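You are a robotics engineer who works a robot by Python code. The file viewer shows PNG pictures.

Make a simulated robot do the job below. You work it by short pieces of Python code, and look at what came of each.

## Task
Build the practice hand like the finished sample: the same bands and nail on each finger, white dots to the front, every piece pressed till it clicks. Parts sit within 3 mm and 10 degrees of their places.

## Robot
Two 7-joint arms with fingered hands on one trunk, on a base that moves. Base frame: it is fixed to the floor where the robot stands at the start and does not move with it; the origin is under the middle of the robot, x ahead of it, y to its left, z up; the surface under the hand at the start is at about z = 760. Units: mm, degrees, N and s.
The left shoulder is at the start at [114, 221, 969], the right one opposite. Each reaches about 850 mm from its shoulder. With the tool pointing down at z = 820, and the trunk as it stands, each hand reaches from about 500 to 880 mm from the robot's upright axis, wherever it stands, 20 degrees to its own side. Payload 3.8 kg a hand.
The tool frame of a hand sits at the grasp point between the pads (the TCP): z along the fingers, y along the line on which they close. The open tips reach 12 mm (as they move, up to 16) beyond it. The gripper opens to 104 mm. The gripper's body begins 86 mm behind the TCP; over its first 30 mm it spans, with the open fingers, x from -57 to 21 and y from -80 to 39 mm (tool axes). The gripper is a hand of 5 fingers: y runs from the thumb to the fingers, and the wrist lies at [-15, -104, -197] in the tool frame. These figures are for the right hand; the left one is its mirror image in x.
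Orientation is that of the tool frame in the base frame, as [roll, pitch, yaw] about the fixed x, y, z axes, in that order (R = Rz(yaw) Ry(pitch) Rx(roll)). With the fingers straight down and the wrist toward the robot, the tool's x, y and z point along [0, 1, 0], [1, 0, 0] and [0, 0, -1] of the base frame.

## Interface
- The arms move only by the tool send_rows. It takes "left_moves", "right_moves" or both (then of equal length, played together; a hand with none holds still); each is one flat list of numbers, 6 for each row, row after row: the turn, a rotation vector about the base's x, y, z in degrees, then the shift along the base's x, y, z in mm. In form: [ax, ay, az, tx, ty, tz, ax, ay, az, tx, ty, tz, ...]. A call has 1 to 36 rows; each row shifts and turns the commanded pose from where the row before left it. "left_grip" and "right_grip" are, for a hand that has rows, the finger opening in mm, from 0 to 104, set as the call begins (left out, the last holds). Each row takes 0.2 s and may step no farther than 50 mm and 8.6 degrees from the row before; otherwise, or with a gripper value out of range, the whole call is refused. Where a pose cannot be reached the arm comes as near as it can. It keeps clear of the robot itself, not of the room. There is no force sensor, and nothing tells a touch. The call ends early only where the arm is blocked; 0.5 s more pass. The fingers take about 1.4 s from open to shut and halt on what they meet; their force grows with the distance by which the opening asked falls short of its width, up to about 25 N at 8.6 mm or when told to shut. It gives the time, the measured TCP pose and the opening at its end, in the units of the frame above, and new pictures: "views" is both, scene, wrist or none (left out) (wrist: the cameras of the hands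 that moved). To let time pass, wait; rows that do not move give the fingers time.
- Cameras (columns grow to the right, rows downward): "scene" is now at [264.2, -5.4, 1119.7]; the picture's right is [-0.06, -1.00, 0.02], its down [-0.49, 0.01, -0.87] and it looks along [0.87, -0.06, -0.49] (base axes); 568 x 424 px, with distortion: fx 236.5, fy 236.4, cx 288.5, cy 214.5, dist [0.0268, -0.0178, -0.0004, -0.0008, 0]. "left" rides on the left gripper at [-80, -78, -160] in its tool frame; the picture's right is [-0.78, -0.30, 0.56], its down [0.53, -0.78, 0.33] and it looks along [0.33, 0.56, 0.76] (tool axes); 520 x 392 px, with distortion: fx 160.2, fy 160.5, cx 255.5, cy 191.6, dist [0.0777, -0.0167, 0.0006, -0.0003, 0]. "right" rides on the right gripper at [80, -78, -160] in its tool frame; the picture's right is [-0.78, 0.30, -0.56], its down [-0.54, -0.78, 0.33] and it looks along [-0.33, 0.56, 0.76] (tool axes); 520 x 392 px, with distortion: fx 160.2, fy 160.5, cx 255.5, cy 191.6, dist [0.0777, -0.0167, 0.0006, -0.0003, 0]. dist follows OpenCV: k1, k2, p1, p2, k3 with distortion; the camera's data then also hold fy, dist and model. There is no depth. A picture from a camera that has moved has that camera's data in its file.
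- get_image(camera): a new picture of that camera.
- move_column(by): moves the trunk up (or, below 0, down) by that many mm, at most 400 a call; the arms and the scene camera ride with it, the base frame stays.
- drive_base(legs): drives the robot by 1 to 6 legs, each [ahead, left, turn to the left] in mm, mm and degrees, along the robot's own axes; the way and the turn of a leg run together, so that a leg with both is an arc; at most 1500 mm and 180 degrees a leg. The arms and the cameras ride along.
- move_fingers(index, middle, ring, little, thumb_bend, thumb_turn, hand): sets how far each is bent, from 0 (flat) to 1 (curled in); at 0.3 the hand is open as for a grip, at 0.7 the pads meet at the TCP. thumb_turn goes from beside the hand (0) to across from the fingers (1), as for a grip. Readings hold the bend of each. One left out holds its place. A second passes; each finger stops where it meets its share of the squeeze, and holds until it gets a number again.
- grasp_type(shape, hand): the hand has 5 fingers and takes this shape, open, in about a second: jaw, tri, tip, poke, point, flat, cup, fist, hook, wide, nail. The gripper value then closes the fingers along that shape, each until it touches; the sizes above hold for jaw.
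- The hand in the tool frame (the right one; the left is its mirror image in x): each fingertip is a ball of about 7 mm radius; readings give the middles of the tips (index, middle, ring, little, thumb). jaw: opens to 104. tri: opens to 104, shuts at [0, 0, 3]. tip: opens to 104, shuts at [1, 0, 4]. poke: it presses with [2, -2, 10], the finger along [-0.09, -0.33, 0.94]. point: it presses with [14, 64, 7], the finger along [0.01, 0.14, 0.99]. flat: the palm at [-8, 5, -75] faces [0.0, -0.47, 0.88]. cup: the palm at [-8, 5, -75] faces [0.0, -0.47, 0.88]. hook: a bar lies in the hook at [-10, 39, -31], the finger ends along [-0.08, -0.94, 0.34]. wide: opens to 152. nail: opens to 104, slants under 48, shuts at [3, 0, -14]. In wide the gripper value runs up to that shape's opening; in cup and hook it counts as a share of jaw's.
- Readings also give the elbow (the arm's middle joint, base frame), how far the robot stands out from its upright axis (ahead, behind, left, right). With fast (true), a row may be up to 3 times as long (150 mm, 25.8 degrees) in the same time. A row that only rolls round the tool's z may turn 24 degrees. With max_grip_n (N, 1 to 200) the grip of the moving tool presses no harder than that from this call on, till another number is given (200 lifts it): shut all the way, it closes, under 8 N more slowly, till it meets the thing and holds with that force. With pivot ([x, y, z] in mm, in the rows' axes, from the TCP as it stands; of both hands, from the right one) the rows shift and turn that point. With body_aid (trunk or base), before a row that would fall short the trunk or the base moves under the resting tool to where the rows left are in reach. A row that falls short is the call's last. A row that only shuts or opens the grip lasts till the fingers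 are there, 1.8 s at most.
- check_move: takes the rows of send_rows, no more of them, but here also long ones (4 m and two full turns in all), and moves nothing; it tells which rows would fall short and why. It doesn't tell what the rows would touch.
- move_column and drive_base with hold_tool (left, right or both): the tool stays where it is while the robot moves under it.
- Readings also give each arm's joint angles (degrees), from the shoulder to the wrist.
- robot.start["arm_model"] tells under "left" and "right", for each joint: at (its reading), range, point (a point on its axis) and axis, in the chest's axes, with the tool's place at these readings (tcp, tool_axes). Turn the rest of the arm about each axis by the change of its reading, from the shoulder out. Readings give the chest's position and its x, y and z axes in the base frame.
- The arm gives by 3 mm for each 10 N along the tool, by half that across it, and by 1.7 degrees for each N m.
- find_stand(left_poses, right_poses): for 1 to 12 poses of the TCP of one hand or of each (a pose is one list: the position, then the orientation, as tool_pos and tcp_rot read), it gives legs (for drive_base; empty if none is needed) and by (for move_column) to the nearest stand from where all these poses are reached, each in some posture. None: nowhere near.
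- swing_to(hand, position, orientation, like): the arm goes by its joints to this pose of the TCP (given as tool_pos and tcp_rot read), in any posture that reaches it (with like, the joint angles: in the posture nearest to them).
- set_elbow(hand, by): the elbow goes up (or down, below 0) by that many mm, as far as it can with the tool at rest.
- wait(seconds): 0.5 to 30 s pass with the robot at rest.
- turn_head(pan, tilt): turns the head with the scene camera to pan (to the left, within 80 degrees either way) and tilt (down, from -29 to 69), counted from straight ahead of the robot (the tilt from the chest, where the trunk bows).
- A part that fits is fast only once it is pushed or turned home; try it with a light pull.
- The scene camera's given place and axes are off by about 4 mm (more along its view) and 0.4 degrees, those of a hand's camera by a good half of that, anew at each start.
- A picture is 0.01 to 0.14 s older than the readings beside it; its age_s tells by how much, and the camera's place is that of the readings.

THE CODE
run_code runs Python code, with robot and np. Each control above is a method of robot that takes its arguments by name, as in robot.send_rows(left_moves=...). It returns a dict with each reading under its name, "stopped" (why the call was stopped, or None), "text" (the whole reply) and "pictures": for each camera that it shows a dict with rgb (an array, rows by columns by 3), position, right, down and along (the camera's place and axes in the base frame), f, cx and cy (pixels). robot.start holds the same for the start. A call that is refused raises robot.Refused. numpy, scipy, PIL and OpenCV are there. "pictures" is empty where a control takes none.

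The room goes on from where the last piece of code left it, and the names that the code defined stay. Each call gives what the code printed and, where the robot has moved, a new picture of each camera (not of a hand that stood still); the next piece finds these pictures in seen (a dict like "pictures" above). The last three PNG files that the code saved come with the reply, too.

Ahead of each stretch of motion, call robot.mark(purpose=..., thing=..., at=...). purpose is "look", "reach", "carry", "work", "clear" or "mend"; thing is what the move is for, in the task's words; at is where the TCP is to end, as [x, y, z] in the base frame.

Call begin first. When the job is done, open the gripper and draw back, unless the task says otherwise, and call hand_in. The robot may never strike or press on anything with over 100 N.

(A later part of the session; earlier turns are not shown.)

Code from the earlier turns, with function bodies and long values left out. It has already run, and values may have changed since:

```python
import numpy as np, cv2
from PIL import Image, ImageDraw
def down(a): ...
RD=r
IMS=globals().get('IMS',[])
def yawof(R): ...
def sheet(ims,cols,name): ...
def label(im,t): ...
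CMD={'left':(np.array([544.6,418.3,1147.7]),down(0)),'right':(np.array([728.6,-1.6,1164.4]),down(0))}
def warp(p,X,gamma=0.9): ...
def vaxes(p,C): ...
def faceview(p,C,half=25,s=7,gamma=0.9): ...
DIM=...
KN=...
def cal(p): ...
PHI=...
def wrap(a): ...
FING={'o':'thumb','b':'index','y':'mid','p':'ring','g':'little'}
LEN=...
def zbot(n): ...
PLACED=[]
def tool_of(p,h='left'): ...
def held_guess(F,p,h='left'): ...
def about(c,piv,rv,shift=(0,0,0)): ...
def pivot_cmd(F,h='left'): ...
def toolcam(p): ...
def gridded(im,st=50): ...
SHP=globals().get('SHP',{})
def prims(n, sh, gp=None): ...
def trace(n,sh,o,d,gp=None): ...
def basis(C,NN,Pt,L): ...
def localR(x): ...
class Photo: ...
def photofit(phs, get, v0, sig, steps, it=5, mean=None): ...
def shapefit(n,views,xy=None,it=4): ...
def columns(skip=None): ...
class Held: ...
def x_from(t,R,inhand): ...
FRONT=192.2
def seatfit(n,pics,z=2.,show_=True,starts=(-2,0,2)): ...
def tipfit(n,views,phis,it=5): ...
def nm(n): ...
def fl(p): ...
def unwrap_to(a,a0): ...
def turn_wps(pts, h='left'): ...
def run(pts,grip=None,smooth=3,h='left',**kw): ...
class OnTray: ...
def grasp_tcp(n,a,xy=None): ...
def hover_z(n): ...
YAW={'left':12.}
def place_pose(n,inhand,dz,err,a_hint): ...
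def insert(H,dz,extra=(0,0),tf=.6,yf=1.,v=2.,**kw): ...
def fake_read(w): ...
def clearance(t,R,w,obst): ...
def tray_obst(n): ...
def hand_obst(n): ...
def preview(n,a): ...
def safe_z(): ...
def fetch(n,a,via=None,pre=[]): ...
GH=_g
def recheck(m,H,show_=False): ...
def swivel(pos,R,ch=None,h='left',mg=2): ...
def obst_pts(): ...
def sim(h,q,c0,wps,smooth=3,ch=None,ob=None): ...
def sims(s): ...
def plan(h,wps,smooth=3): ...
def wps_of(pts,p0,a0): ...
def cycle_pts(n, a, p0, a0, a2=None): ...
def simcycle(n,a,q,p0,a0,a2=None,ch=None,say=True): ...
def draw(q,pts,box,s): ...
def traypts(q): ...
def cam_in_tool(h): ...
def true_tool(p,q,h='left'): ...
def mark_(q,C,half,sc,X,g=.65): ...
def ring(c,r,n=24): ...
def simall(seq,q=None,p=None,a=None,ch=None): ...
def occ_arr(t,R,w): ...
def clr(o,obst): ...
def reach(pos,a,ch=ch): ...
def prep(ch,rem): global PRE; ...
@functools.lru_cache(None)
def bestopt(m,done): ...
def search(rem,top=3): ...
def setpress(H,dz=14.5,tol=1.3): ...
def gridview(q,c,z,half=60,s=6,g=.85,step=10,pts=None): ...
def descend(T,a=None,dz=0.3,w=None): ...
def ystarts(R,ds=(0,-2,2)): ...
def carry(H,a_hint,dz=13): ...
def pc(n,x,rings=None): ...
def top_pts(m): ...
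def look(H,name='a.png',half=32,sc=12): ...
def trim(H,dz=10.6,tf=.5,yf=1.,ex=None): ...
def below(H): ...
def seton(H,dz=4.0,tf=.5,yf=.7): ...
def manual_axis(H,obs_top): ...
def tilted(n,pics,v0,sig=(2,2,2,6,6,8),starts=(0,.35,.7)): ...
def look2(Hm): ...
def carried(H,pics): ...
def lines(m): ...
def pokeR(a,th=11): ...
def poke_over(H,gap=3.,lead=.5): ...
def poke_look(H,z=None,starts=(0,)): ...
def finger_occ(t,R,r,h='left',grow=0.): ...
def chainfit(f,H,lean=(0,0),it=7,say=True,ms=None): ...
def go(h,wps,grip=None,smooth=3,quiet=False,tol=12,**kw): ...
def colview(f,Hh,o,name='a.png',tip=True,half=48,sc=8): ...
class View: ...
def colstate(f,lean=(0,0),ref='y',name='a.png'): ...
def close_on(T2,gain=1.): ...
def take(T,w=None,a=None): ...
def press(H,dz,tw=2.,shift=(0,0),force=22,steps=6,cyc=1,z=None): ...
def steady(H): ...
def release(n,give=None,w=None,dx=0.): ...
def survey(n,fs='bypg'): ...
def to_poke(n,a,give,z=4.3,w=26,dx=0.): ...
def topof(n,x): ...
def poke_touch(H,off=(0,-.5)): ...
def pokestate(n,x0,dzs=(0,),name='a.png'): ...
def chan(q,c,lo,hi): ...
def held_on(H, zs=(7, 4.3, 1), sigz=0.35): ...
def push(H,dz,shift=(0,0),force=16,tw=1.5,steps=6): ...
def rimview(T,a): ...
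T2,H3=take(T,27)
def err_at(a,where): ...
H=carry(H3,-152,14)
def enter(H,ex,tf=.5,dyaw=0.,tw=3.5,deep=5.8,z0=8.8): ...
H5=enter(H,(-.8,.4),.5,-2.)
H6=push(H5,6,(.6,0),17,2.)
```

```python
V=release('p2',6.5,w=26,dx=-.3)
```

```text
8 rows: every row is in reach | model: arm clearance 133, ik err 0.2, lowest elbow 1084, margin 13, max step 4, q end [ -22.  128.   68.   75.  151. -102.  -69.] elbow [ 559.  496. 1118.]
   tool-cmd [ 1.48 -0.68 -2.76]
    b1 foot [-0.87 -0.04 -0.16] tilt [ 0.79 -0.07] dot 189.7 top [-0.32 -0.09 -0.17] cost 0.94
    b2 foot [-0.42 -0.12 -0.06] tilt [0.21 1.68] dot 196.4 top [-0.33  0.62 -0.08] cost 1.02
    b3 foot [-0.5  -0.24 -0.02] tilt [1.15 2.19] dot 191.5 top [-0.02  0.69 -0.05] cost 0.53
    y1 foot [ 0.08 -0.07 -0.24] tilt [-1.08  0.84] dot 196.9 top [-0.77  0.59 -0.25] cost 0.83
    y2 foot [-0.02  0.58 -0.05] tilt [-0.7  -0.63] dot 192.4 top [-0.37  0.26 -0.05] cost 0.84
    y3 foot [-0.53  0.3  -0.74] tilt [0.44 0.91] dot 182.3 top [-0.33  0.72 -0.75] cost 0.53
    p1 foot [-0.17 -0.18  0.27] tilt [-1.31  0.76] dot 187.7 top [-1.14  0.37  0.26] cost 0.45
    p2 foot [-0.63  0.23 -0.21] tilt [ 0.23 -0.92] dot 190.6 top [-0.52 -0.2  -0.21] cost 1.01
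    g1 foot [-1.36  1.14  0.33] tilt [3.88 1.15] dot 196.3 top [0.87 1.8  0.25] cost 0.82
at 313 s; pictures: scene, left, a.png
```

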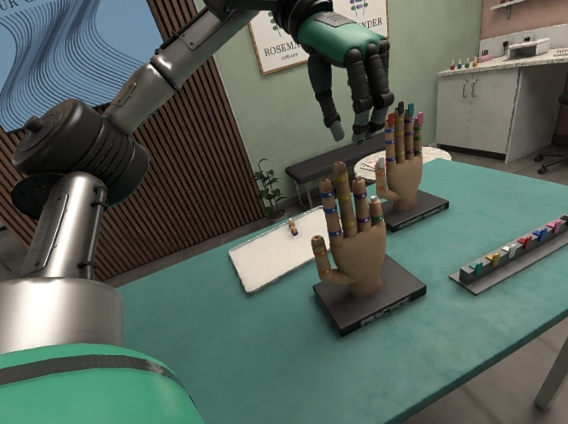

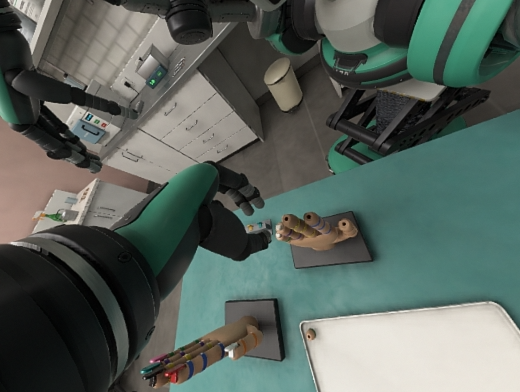

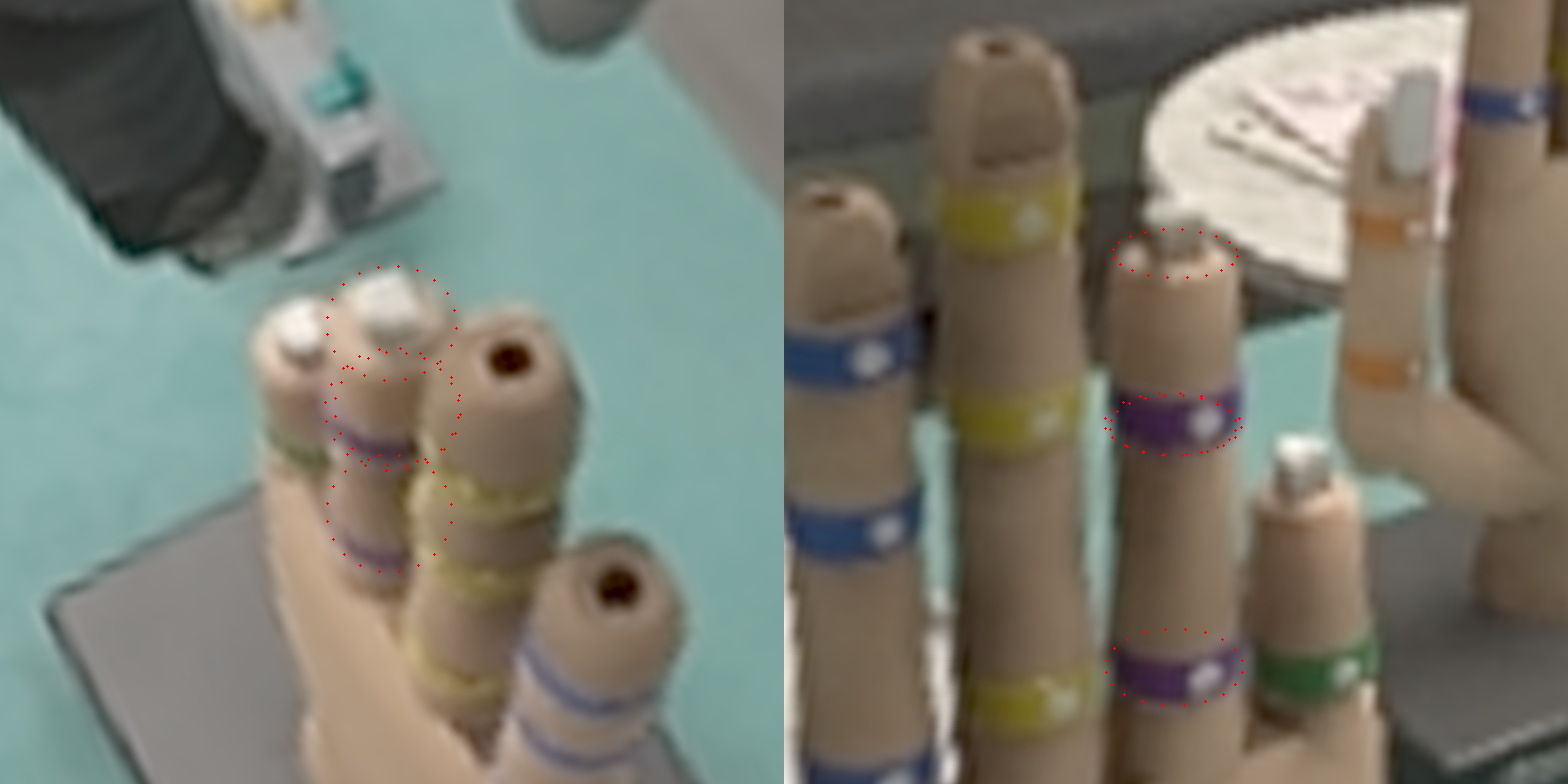

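```python
sc_=[p for p in IMS if p['cam']=='scene' and p['read'].get('left_shape')=='tri']
def toolgrid(p,plane,half=70,s=5):
    q=cal(p);t,R=tool_of(p);g=(np.arange(2*half*s)+.5)/s-half
    ax={'x':0,'y':1}[plane[0]];o=np.zeros(3);o[1-ax]=plane[1];o[2]=-45;o[ax]=15
    e=np.eye(3)[ax];sg=np.sign((R@e)@vaxes(q,t)[1])
    X=t+(o+g[None,:,None]*e*sg+g[:,None,None]*np.array([0,0,1.]))@R.T;im=warp(q,X,.55);d=ImageDraw.Draw(im)
    for v in range(-120,121,10):
        x=(half+(v-o[ax])*sg)*s;d.line((x,0,x,8),fill=(255,0,0));d.text((x-6,10),str(v),fill=(255,0,0));y=(half+v-o[2])*s;d.line((0,y,8,y),fill=(255,0,0));d.text((10,y-5),str(v),fill=(255,0,0))
    dv=R.T@vaxes(q,t)[0];return label(im,'\n%s t%.0f view %s'%(plane,p['read']['clock'],np.round(dv,2)))
for p in sc_[-60:]: print((p['id'],round(p['read']['clock']),round(yawof(tool_of(p)[1])),round(p['read']['left_opening'])),end=' ')
byt=lambda t:min(sc_,key=lambda p:abs(p['read']['clock']-t))
sheet([toolgrid(byt(249.3),('x',10)),toolgrid(byt(183.4),('x',10)),toolgrid(byt(304.6),('x',30)),toolgrid(byt(160),('y',35))],2,'a.png')
```

```text
(121, 166, 1, 11) (123, 167, 2, 11) (125, 170, 2, 8) (127, 171, 1, 8) (129, 175, 2, 22) (131, 177, 13, 30) (133, 179, 13, 30) (135, 180, 13, 14) (137, 183, 22, 12) (139, 184, 19, 12) (141, 186, 19, 12) (143, 188, 19, 12) (145, 192, 19, 25) (147, 195, -42, 30) (149, 196, -42, 29) (151, 198, -42, 12) (153, 202, -165, 10) (155, 203, -166, 10) (157, 205, -172, 10) (159, 207, -172, 8) (161, 208, -172, 7) (163, 210, -173, 8) (165, 212, -172, 8) (167, 213, -172, 6) (169, 218, -165, 38) (185, 239, -68, 32) (187, 240, -68, 31) (189, 242, -68, 15) (191, 243, -68, 23) (193, 245, -68, 12) (195, 249, 3, 10) (197, 250, 4, 9) (199, 252, 4, 11) (201, 254, 4, 11) (203, 257, 4, 22) (205, 260, 22, 30) (207,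 262, 22, 27) (209, 264, 22, 12) (211, 270, -167, 11) (213, 271, -167, 11) (215, 272, -165, 11) (217, 274, -165, 10) (219, 275, -165, 11) (221, 279, -150, 27) (223, 281, -158, 32) (225, 282, -158, 32) (227, 284, -158, 12) (229, 286, -172, 11) (231, 287, -172, 10) (233, 288, -172, 10) (235, 290, -173, 9) (237, 293, -172, 28) (239, 296, -78, 28) (241, 298, -78, 26) (243, 300, -78, 9) (245, 305, -152, 11) (247, 306, -154, 12) (249, 308, -154, 12) (251, 309, -154, 10) (253, 312, -154, 26)
at 313 s; pictures: a.png
```

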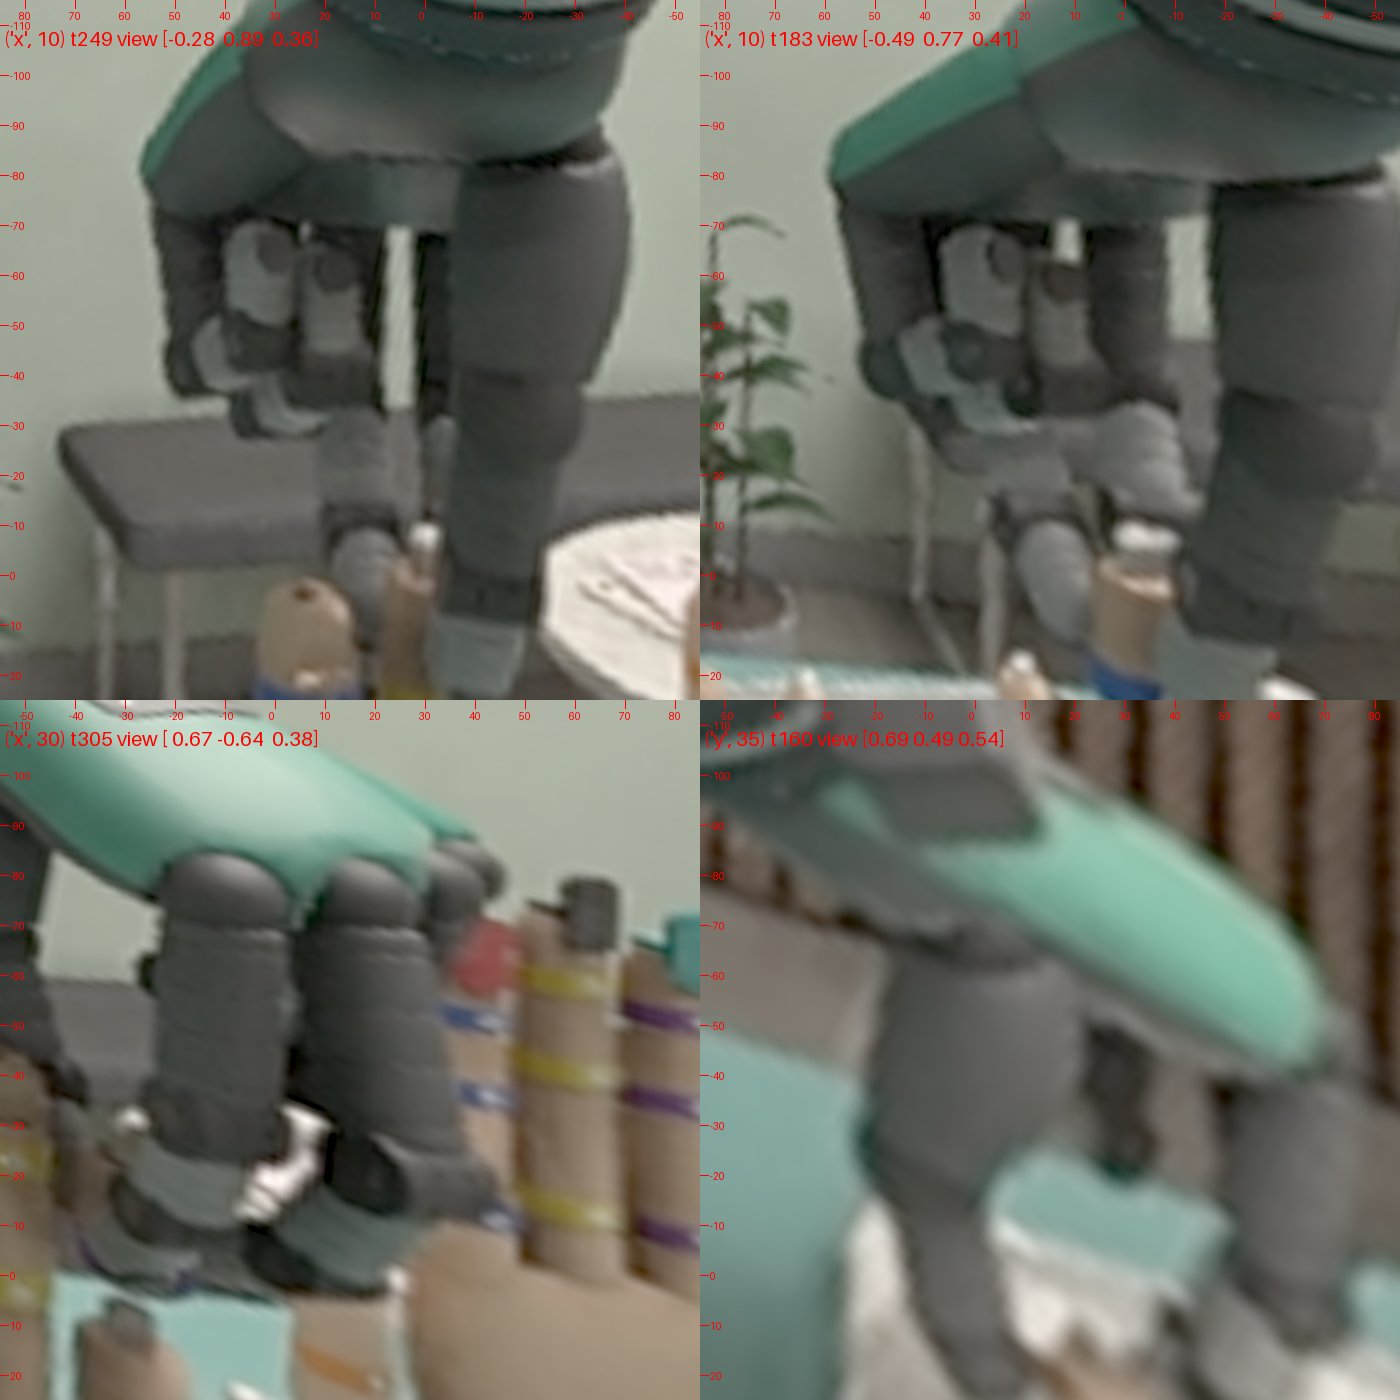

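```python
src='''
def caps(A,B,r0,r1,n=4): return [(*(np.array(A,float)+(np.array(B,float)-A)*f),r0+(r1-r0)*f) for f in np.linspace(0,1,n)]
CURL=np.array(caps((24.6,-5,-66),(23.5,-2,-45),7.5,8.5)+caps((23.5,-2,-45),(28,24,-34),8.5,9.5)+caps((36.6,-5.5,-71),(37,1,-50),7,8)+caps((37,1,-50),(44,20,-42),8,9)+caps((28,24,-34),(28,33,-75),9.5,10)+caps((44,20,-42),(46,28,-78),9,9.5))
def hand_obst(n):
    o=[]
    for f,k in KN.items():
        if f==FING[n[0]]: continue
        o.append((f,(k[0],k[1],k[2]-20,k[2],k[3]+1)));zt=k[2];peg=True
        for m in sorted(m for m in PLACED if FING[m[0]]==f):
            zt=zbot(m)+LEN[m];peg=m[1]!='3'
            if peg: o.append((m,(k[0],k[1],zbot(m),zt,DIM[m][0]-.4)))
            else: o+=[(m,(k[0],k[1],zbot(m),zt-7,DIM[m][0]-.2)),(m,(k[0],k[1],zt-7,zt-3,DIM[m][0]-1.3))]
        o.append((f+' top',(k[0],k[1],zt-5,zt+(7.7 if peg else 0),4.4 if peg else SHP[m][2]+.5)))
    return o
def curl_clear(n,a2,R=None):
    k=KN[FING[n[0]]];R=down(a2) if R is None else R;t=np.array([k[0],k[1],zbot(n)+GH[n]+2])-R@np.array([1,1.5,0]);o=np.c_[t+CURL[:,:3]@R.T,CURL[:,3]]
    return min((round(clr(o,[b]),1),b[0]) for b in hand_obst(n))
'''
open('lib27.py','w').write(src);exec(src)
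n='g2';GH['g2']=15.5
for a in (-112,-107,-102,-97,-90):
    preview(n,a);print('     curled fingers',curl_clear(n,a+wrap(FRONT-PHI[n])))
q_,p_,a_,s1,s2=simcycle(n,-104,RD['left_joint angles'],CMD['left'][0],YAW['left'])
```

```text
g2 pick yaw -112 clear (np.float64(14.5), 'p3') | place yaw -30 clear shut (np.float64(0.5), 'p1') open (np.float64(2.0), 'p1')
     curled fingers (5.1, 'ring top')
g2 pick yaw -107 clear (np.float64(16.7), 'p3') | place yaw -25 clear shut (np.float64(2.2), 'p1') open (np.float64(3.8), 'p1')
     curled fingers (3.8, 'ring top')
g2 pick yaw -102 clear (np.float64(19.0), 'p3') | place yaw -20 clear shut (np.float64(3.9), 'p1') open (np.float64(5.6), 'p1')
     curled fingers (2.8, 'ring top')
g2 pick yaw -97 clear (np.float64(21.0), 'p3') | place yaw -15 clear shut (np.float64(5.4), 'p1') open (np.float64(7.4), 'p1')
     curled fingers (2.0, 'ring top')
g2 pick yaw -90 clear (np.float64(23.8), 'p3') | place yaw -8 clear shut (np.float64(7.3), 'p1') open (np.float64(9.8), 'p1')
     curled fingers (1.4, 'ring top')
  g2 a -104->-22 fetch: arm clearance 183, ik err 0.3, lowest elbow 1003, margin 11, max step 10, q end [-54. 119.  56.  37. 148. -79. -86.] elbow [ 594.  504. 1003.] 
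      carry: arm clearance 109, ik err 0.3, lowest elbow 1003, margin 12, max step 18, q end [  1. 133.  55. 105. 101. -91.  74.] elbow [ 512.  528. 1175.]
at 313 s; pictures: none, as the robot has not moved
```

```python
T=fetch(n,-98);rimview(T,-98)
```

```text
14 rows: every row is in reach | model: arm clearance 183, ik err 0.2, lowest elbow 1018, margin 12, max step 5, q end [-46. 115.  54.  45. 143. -76. -76.] elbow [ 589.  526. 1018.]
left t 315.7 pos [864.2 297.5 808.5] yaw -98.3 err [ 0.11 -1.7  -2.4 ] rot [ 0.04  0.3  -0.3 ] open 29.9 stopped None
   q [-45.8, 115.7, 53.4, 44.1, 143.9, -76.1, -76.6] elbow [589.8, 523.8, 1016.2] chest [107.9, 365.7, 990.1]
   tips [[-9.0, 22.1, 4.0], [9.2, 21.8, 3.7], [24.7, -7.5, -54.7], [36.3, -7.9, -62.0], [1.1, -22.8, 2.8]] [0.58, 0.58, 0.95, 0.96, 0.59, 1.0]
g2 moved [-0.29 -0.49] dot 110.5 (was 110.4) sd [0.07 0.08 0.99] tool-cmd [ 2.32  0.55 -2.93] in hand [-1.68  3.72 46.08]
at 316 s; pictures: scene, left, a.png
```

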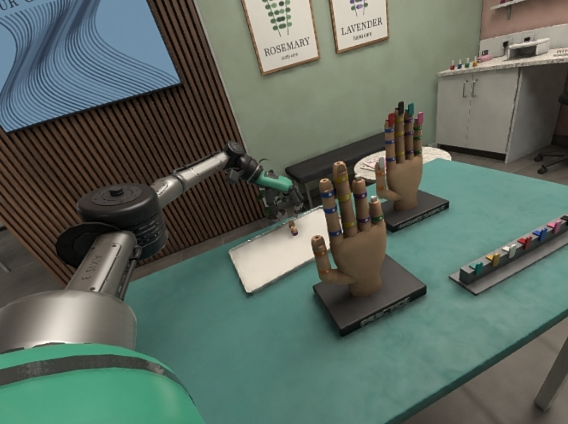

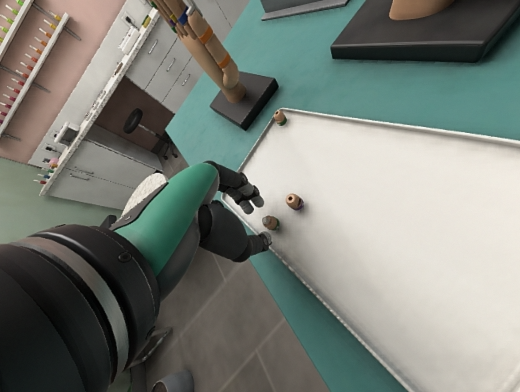

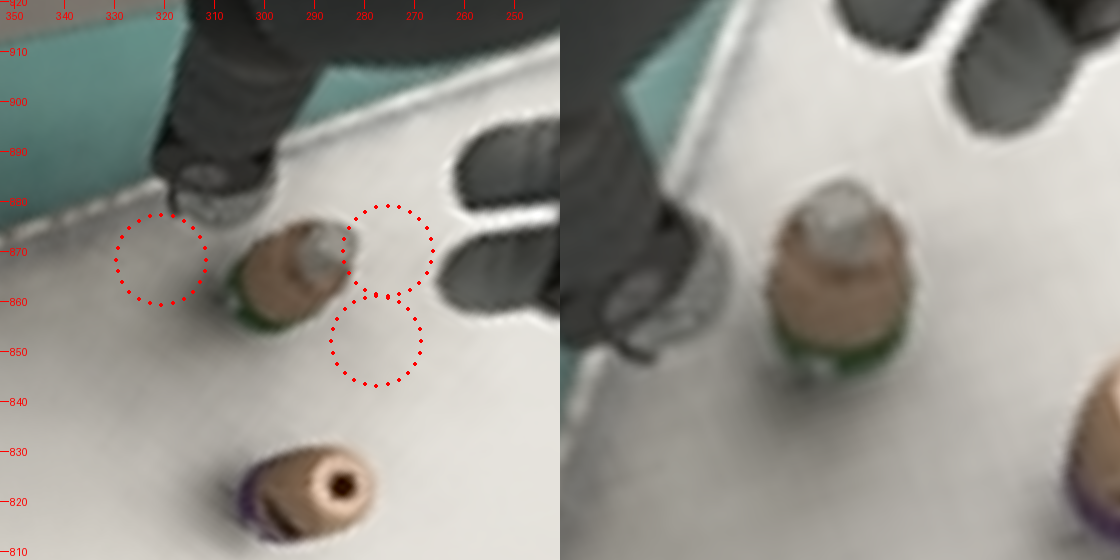

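```python
T2,H3=take(T,27);sheet(H3.ims(28,7),4,'a.png')
```

```text
5 rows: every row is in reach | model: arm clearance 216, ik err 0.1, lowest elbow 1010, margin 18, max step 1, q end [-48. 115.  53.  46. 145. -73. -78.] elbow [ 590.  528. 1010.]
left t 317.0 pos [862.1 296.1 783.4] yaw -98.3 err [ 0.54 -1.03 -0.83] rot [ 0.03  0.2  -0.3 ] open 28.4 stopped None
   q [-48.2, 114.5, 53.3, 46.7, 144.8, -72.6, -77.6] elbow [588.8, 528.2, 1010.2] chest [108.0, 365.7, 990.1]
   tips [[-8.7, 20.2, 3.6], [8.8, 20.1, 3.8], [24.7, -7.5, -54.7], [36.1, -7.7, -62.4], [0.1, -21.1, 2.9]] [0.6, 0.6, 0.95, 0.96, 0.59, 1.0]
g2 moved [-0.39 -0.03] dot 110.3 (was 110.4) sd [0.09 0.12 1.05] tool-cmd [ 1.26  1.06 -2.19] in hand [ 1.34  1.19 20.14]
left t 318.8 pos [862.4 295.9 783.1] yaw -98.3 err [-0.1  -1.17 -1.13] rot [ 0.03  0.2  -0.3 ] open 11.2 stopped None
   q [-48.3, 114.6, 53.3, 46.5, 144.8, -72.6, -77.7] elbow [588.8, 528.2, 1010.2] chest [108.0, 365.7, 990.1]
   tips [[-9.3, 9.4, 3.9], [9.2, 11.6, 3.9], [24.9, -6.7, -55.6], [36.1, -7.7, -62.4], [0.5, -14.3, 3.8]] [0.68, 0.66, 0.95, 0.96, 0.65, 1.0]
g2 off [ 292.85  139.16 -179.06] tilt [ 0.18 -0.78] dot 109.1 sd [0.29 0.33 0.32 0.93 0.83 2.17] | tool-cmd [ 0.66  0.61 -2.66] in hand [ 1.78  1.09 20.55] [0.14 0.75]
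      tries [(-179.1, 417), (-179.3, 423), (-179.4, 485)]
at 319 s; pictures: scene, left, a.png
```

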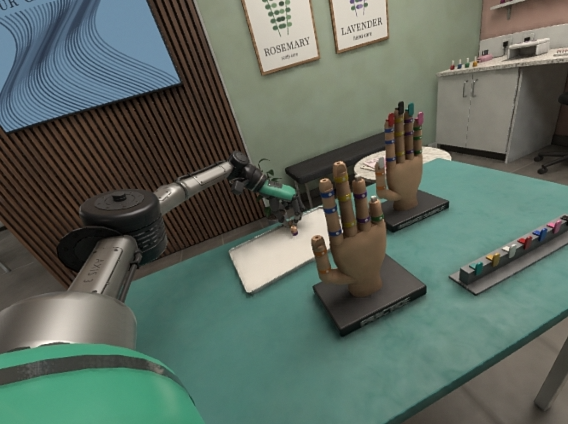

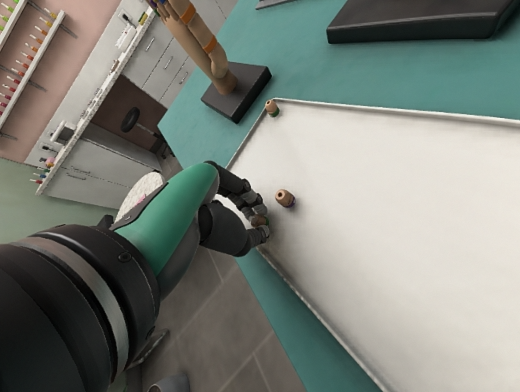

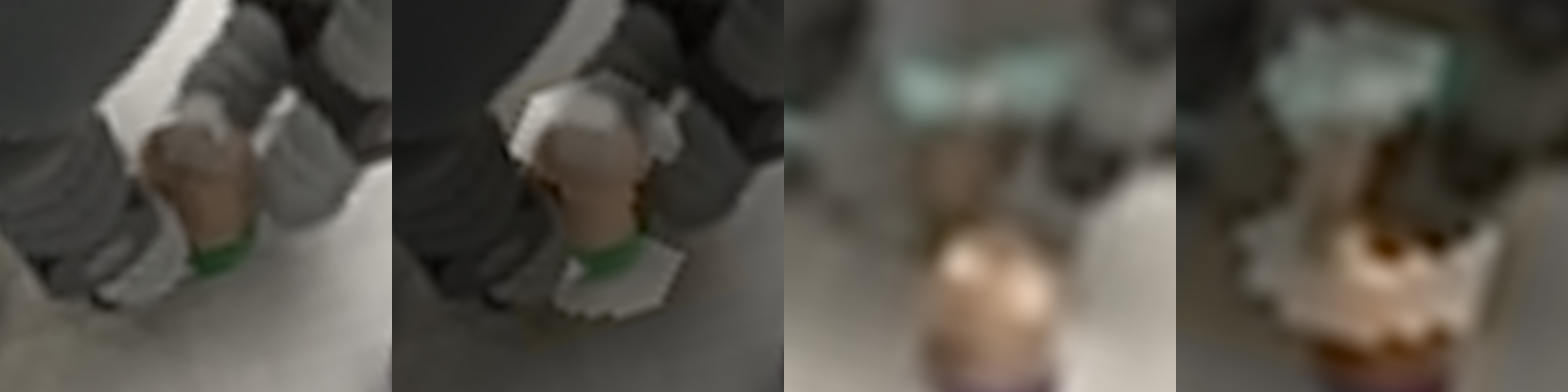

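```python
H3.inhand=(np.array([1.3,1.7,20.2]),H3.inhand[1])
H=carry(H3,-16,14);tp=below(H);look(H);print(RD['left_fingertips']);faceview(H.Q[1],H.t+[0,20,30],64,7,.6).save('b.png')
```

```text
24 rows: every row is in reach | model: arm clearance 122, ik err 0.3, lowest elbow 1010, margin 12, max step 17, q end [ -3. 132.  50. 116.  95. -87.  89.] elbow [ 525.  525. 1162.]
left t 324.1 pos [571.  156.6 972.8] yaw -15.2 err [ 0.6  -1.58 -1.78] rot [-0.02  0.32 -0.22] open 10.2 stopped None
   q [-5.5, 130.2, 53.9, 115.9, 93.4, -89.6, 89.3] elbow [537.2, 523.2, 1150.4] chest [109.3, 364.6, 988.2]
   tips [[-7.4, 10.5, 4.2], [9.2, 11.6, 3.9], [25.7, -3.9, -66.2], [36.7, -6.3, -70.9], [-0.1, -12.8, 4.0]] [0.68, 0.66, 1.0, 1.0, 0.66, 1.0]
g2 off [ 0.78  0.44 12.3 ] tilt [ 0.08 -1.95] dot 200.1 sd [0.21 0.15 0.17 0.53 0.5  1.93] | tool-cmd [ 0.04 -1.84 -3.32] in hand [ 1.86  1.89 18.86] [-1.97  0.34]
      tries [(12.3, 734), (12.4, 742), (12.3, 732)]
   recheck g1 off [-0.33  0.05  0.61] tilt [1.99 3.34] dot 192.8 top [0.81 1.97 0.53] sd [0.14 0.14 0.17 0.46 0.37 1.01]
   piece against the top below: [-0.03 -1.54]
[[-7.4, 10.5, 4.2], [9.2, 11.6, 3.9], [25.7, -3.9, -66.2], [36.7, -6.3, -70.9], [-0.1, -12.8, 4.0]]
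at 324 s; pictures: scene, left, a.png, b.png
```

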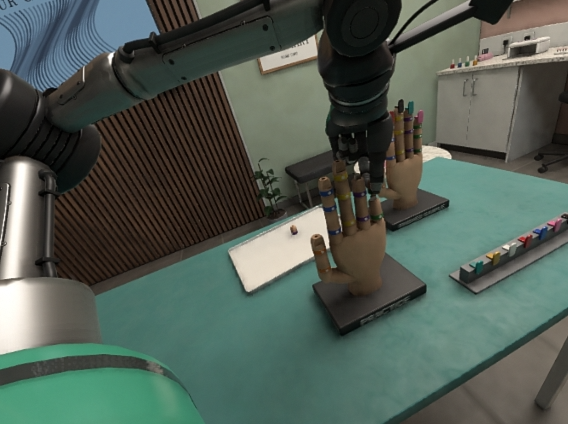

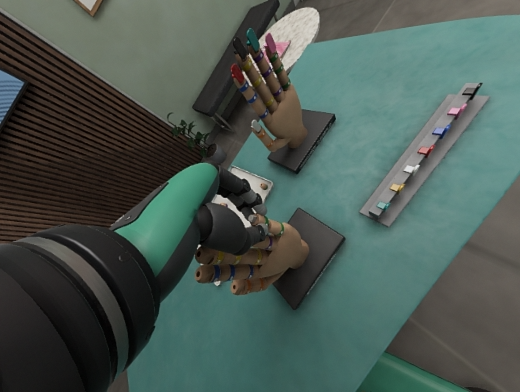

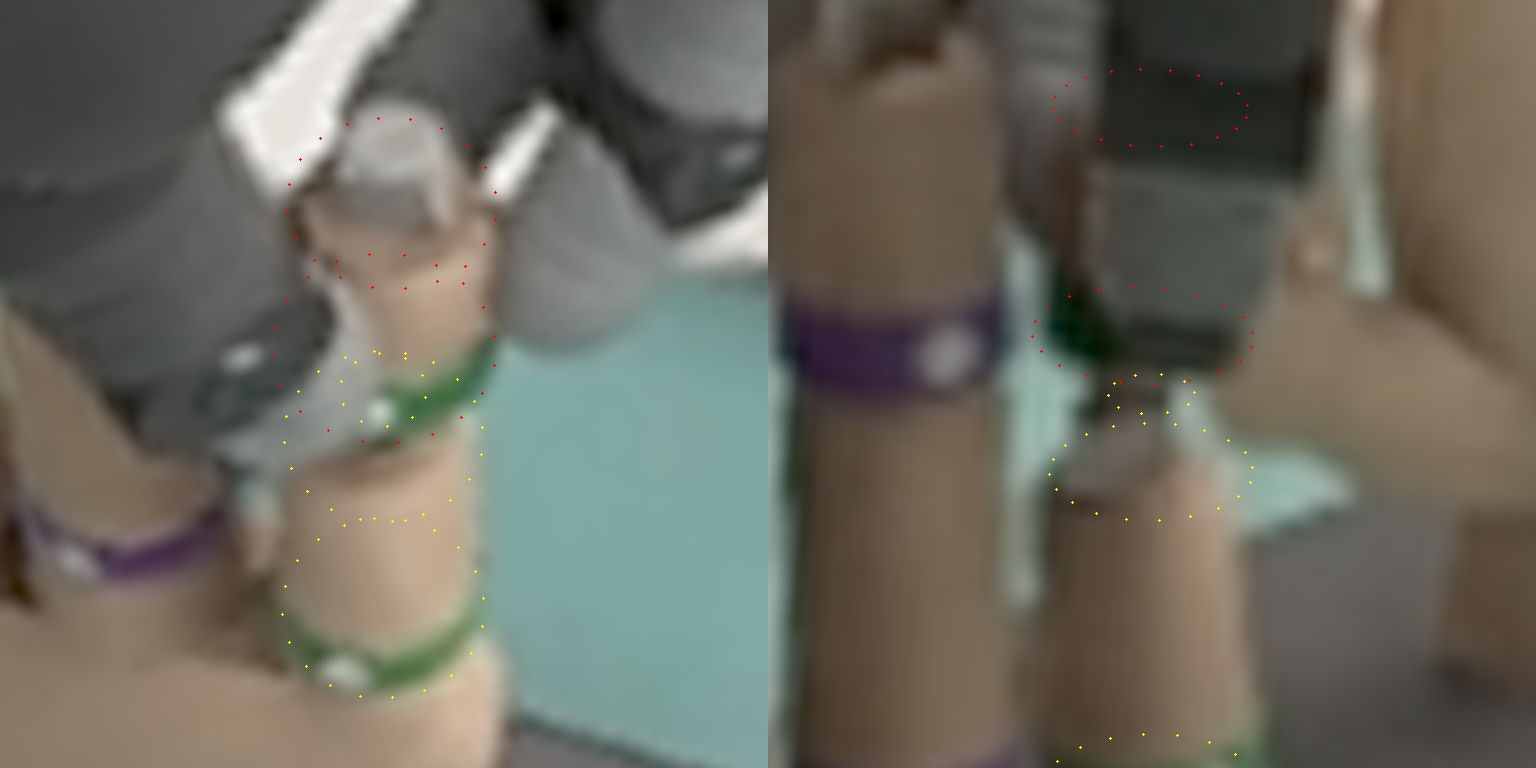

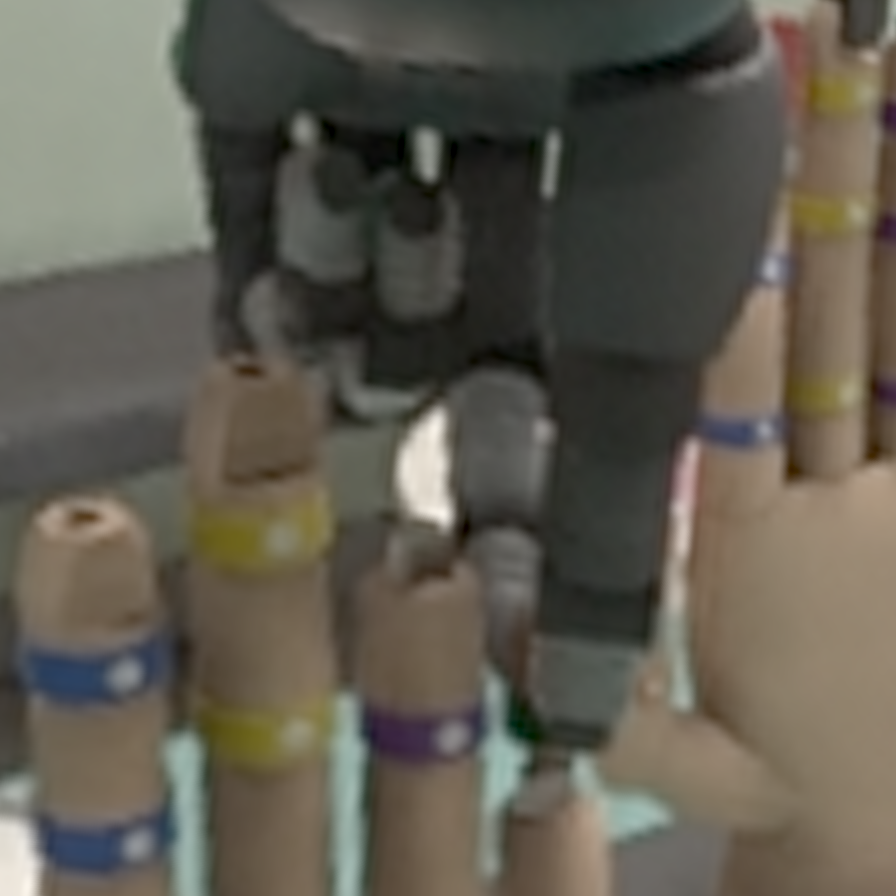

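```python
H5=enter(H,(.7,1.6),1.,-5.,3.);look(H5);faceview(H5.Q[1],H5.t+[0,20,30],64,7,.6).save('b.png')
```

```text
6 rows: every row is in reach | model: arm clearance 110, ik err 0.2, lowest elbow 1133, margin 17, max step 4, q end [ -5. 126.  53. 120.  91. -86.  87.] elbow [ 540.  539. 1136.]
left t 325.8 pos [570.5 158.7 966.7] yaw -20.3 err [ 0.25 -1.49  1.39] rot [-0.31 -0.44 -0.3 ] open 10.1 stopped None
   q [-4.6, 126.0, 53.3, 119.6, 90.5, -86.1, 86.5] elbow [538.6, 538.9, 1137.3] chest [108.7, 365.4, 987.8]
   tips [[-8.1, 8.9, 3.0], [8.8, 11.6, 3.2], [25.7, -3.9, -66.2], [36.7, -6.3, -70.9], [-0.1, -12.8, 4.0]] [0.69, 0.67, 1.0, 1.0, 0.66, 1.0]
g2 off [0.77 1.85 7.33] tilt [-3.54 -2.24] dot 196.3 sd [0.21 0.15 0.18 0.5  0.42 1.6 ] | tool-cmd [-0.91 -2.2   0.8 ] in hand [ 2.8   2.37 18.66] [-5.33 -1.42]
      tries [(7.3, 601), (7.0, 596), (7.3, 588)]
   recheck g1 off [0.14 0.01 0.26] tilt [-0.25  3.98] dot 192.2 top [0.   2.3  0.18] sd [0.15 0.14 0.2  0.62 0.43 0.83]
   piece against the top below: [ 0.77 -0.45]
at 326 s; pictures: scene, left, a.png, b.png
```

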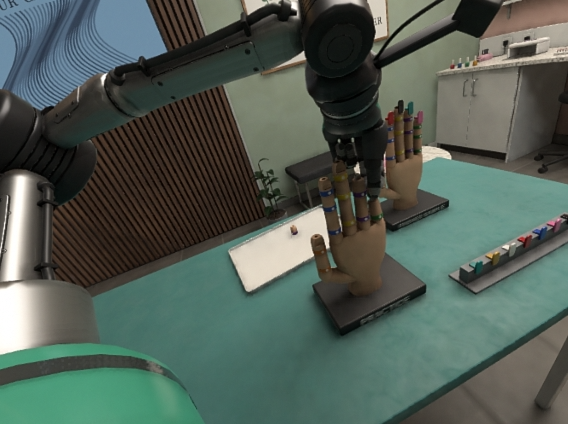

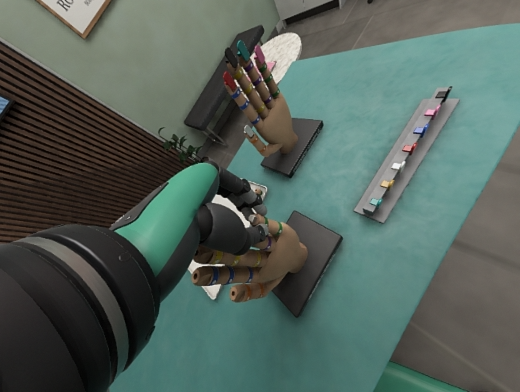

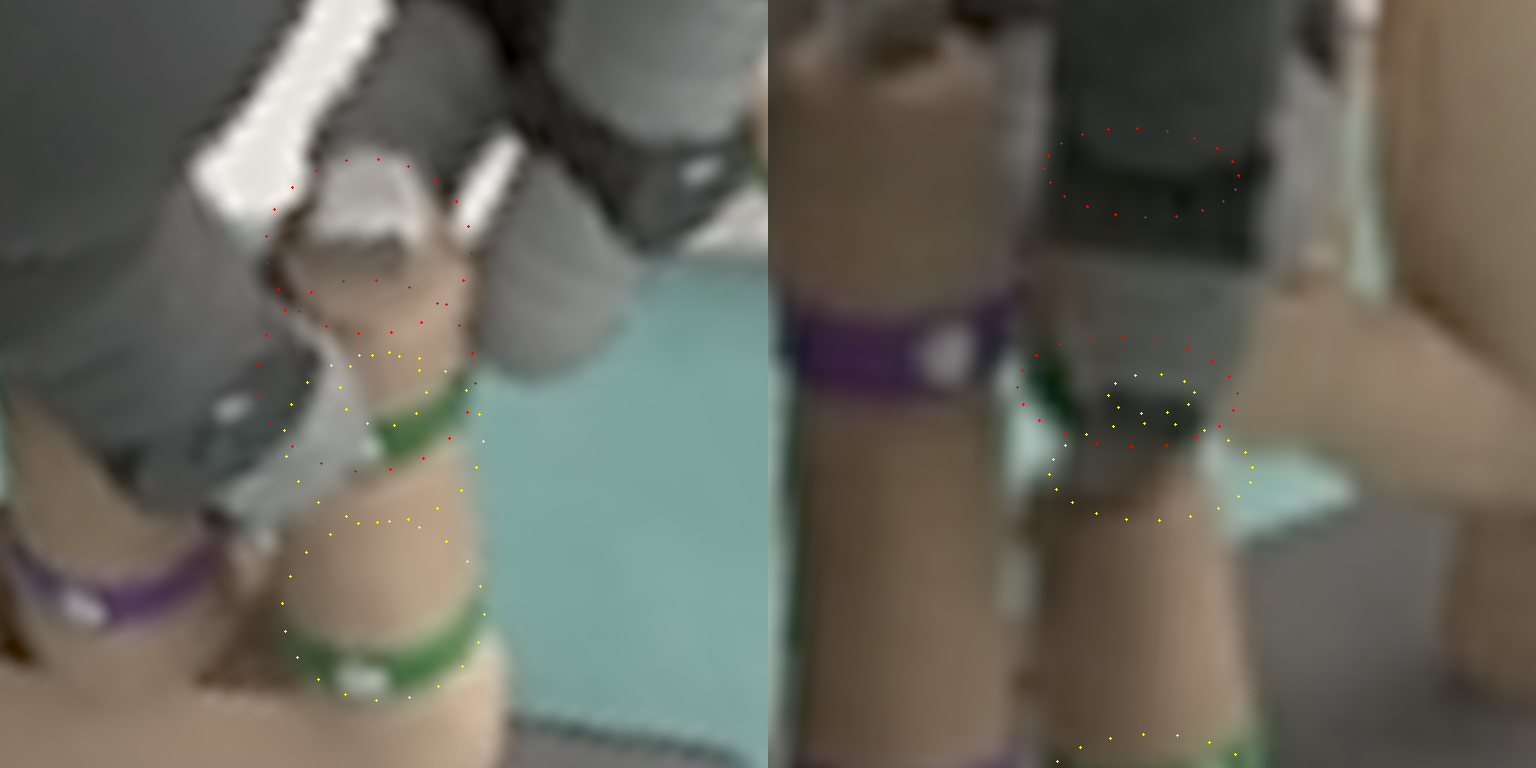

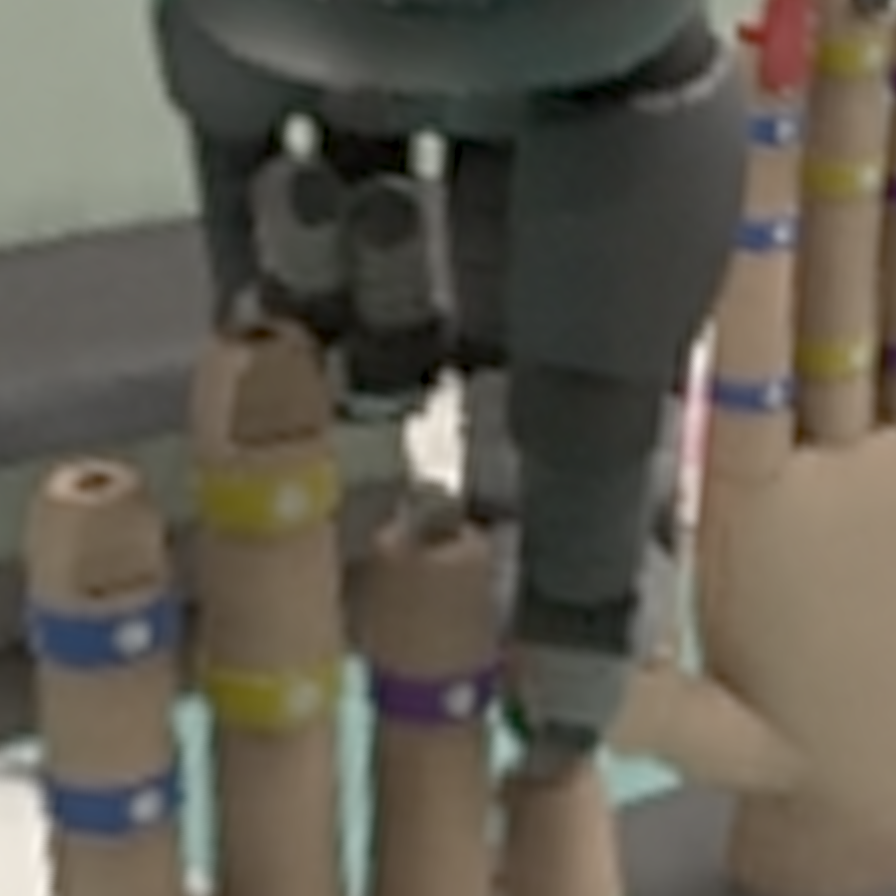

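```python
def aim2(H,xy,dz,tilt,dot):
    k=KN[FING[H.n[0]]];xt=np.r_[k[0]+xy[0],k[1]+xy[1],zbot(H.n)+dz,tilt,dot];dR=localR(xt)@localR(H.x).T
    tn=xt[:3]+dR@(H.t-H.x[:3]);return H.cmd[0]+tn-H.t,dR@H.cmd[1]
Hq=Held(n,H5.pics,x0=H5.x,sig=(1,1,.3,2,2,2),it=4,quiet=True);Hq.x[3:5]=[-2.4,-1.3]
pa,Ra=aim2(Hq,(.3,2.),9.3,(0,2.),193.5);pa=pa+[0,0,4.0];p0,R0=CMD['left']
w=[(p0+[0,0,4.5],R0,2.5),(pa,Ra,2,2)];assert plan('left',w,2);go('left',w,smooth=2);YAW['left']=unwrap_to(yawof(Ra),YAW['left'])
H=held_on(H5,sigz=.8);below(H);look(H);faceview(H.Q[1],H.t+[0,20,30],64,7,.6).save('b.png')
```

```text
6 rows: every row is in reach | model: arm clearance 110, ik err 0.1, lowest elbow 1123, margin 21, max step 2, q end [ -4. 122.  54. 120.  91. -84.  84.] elbow [ 544.  555. 1123.]
left t 327.4 pos [571.  159.3 970.8] yaw -23.1 err [ 0.56 -2.1  -0.83] rot [-0.22  0.13 -0.35] open 10.4 stopped None
   q [-3.8, 121.7, 53.6, 120.3, 91.4, -83.5, 83.5] elbow [543.5, 555.4, 1122.5] chest [108.9, 364.4, 987.4]
   tips [[-7.8, 9.8, 2.7], [8.8, 11.6, 3.2], [25.7, -3.9, -66.2], [36.7, -6.3, -70.9], [-0.1, -12.8, 4.0]] [0.69, 0.67, 1.0, 1.0, 0.66, 1.0]
g2 off [0.34 1.64 9.52] tilt [0.53 3.73] dot 192.7 sd [0.22 0.17 0.27 0.48 0.48 1.39] | tool-cmd [-0.7  -1.99 -2.32] in hand [ 2.44  2.65 19.54] [-2.16 -1.39]
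      tries [(9.5, 499), (9.5, 518), (9.4, 504)]
   recheck g1 off [-0.27 -0.53 -0.19] tilt [1.85 4.36] dot 192.2 top [ 0.79  1.97 -0.3 ] sd [0.14 0.15 0.19 0.54 0.38 1.18]
   piece against the top below: [-0.45 -0.33]
at 327 s; pictures: scene, left, a.png, b.png
```

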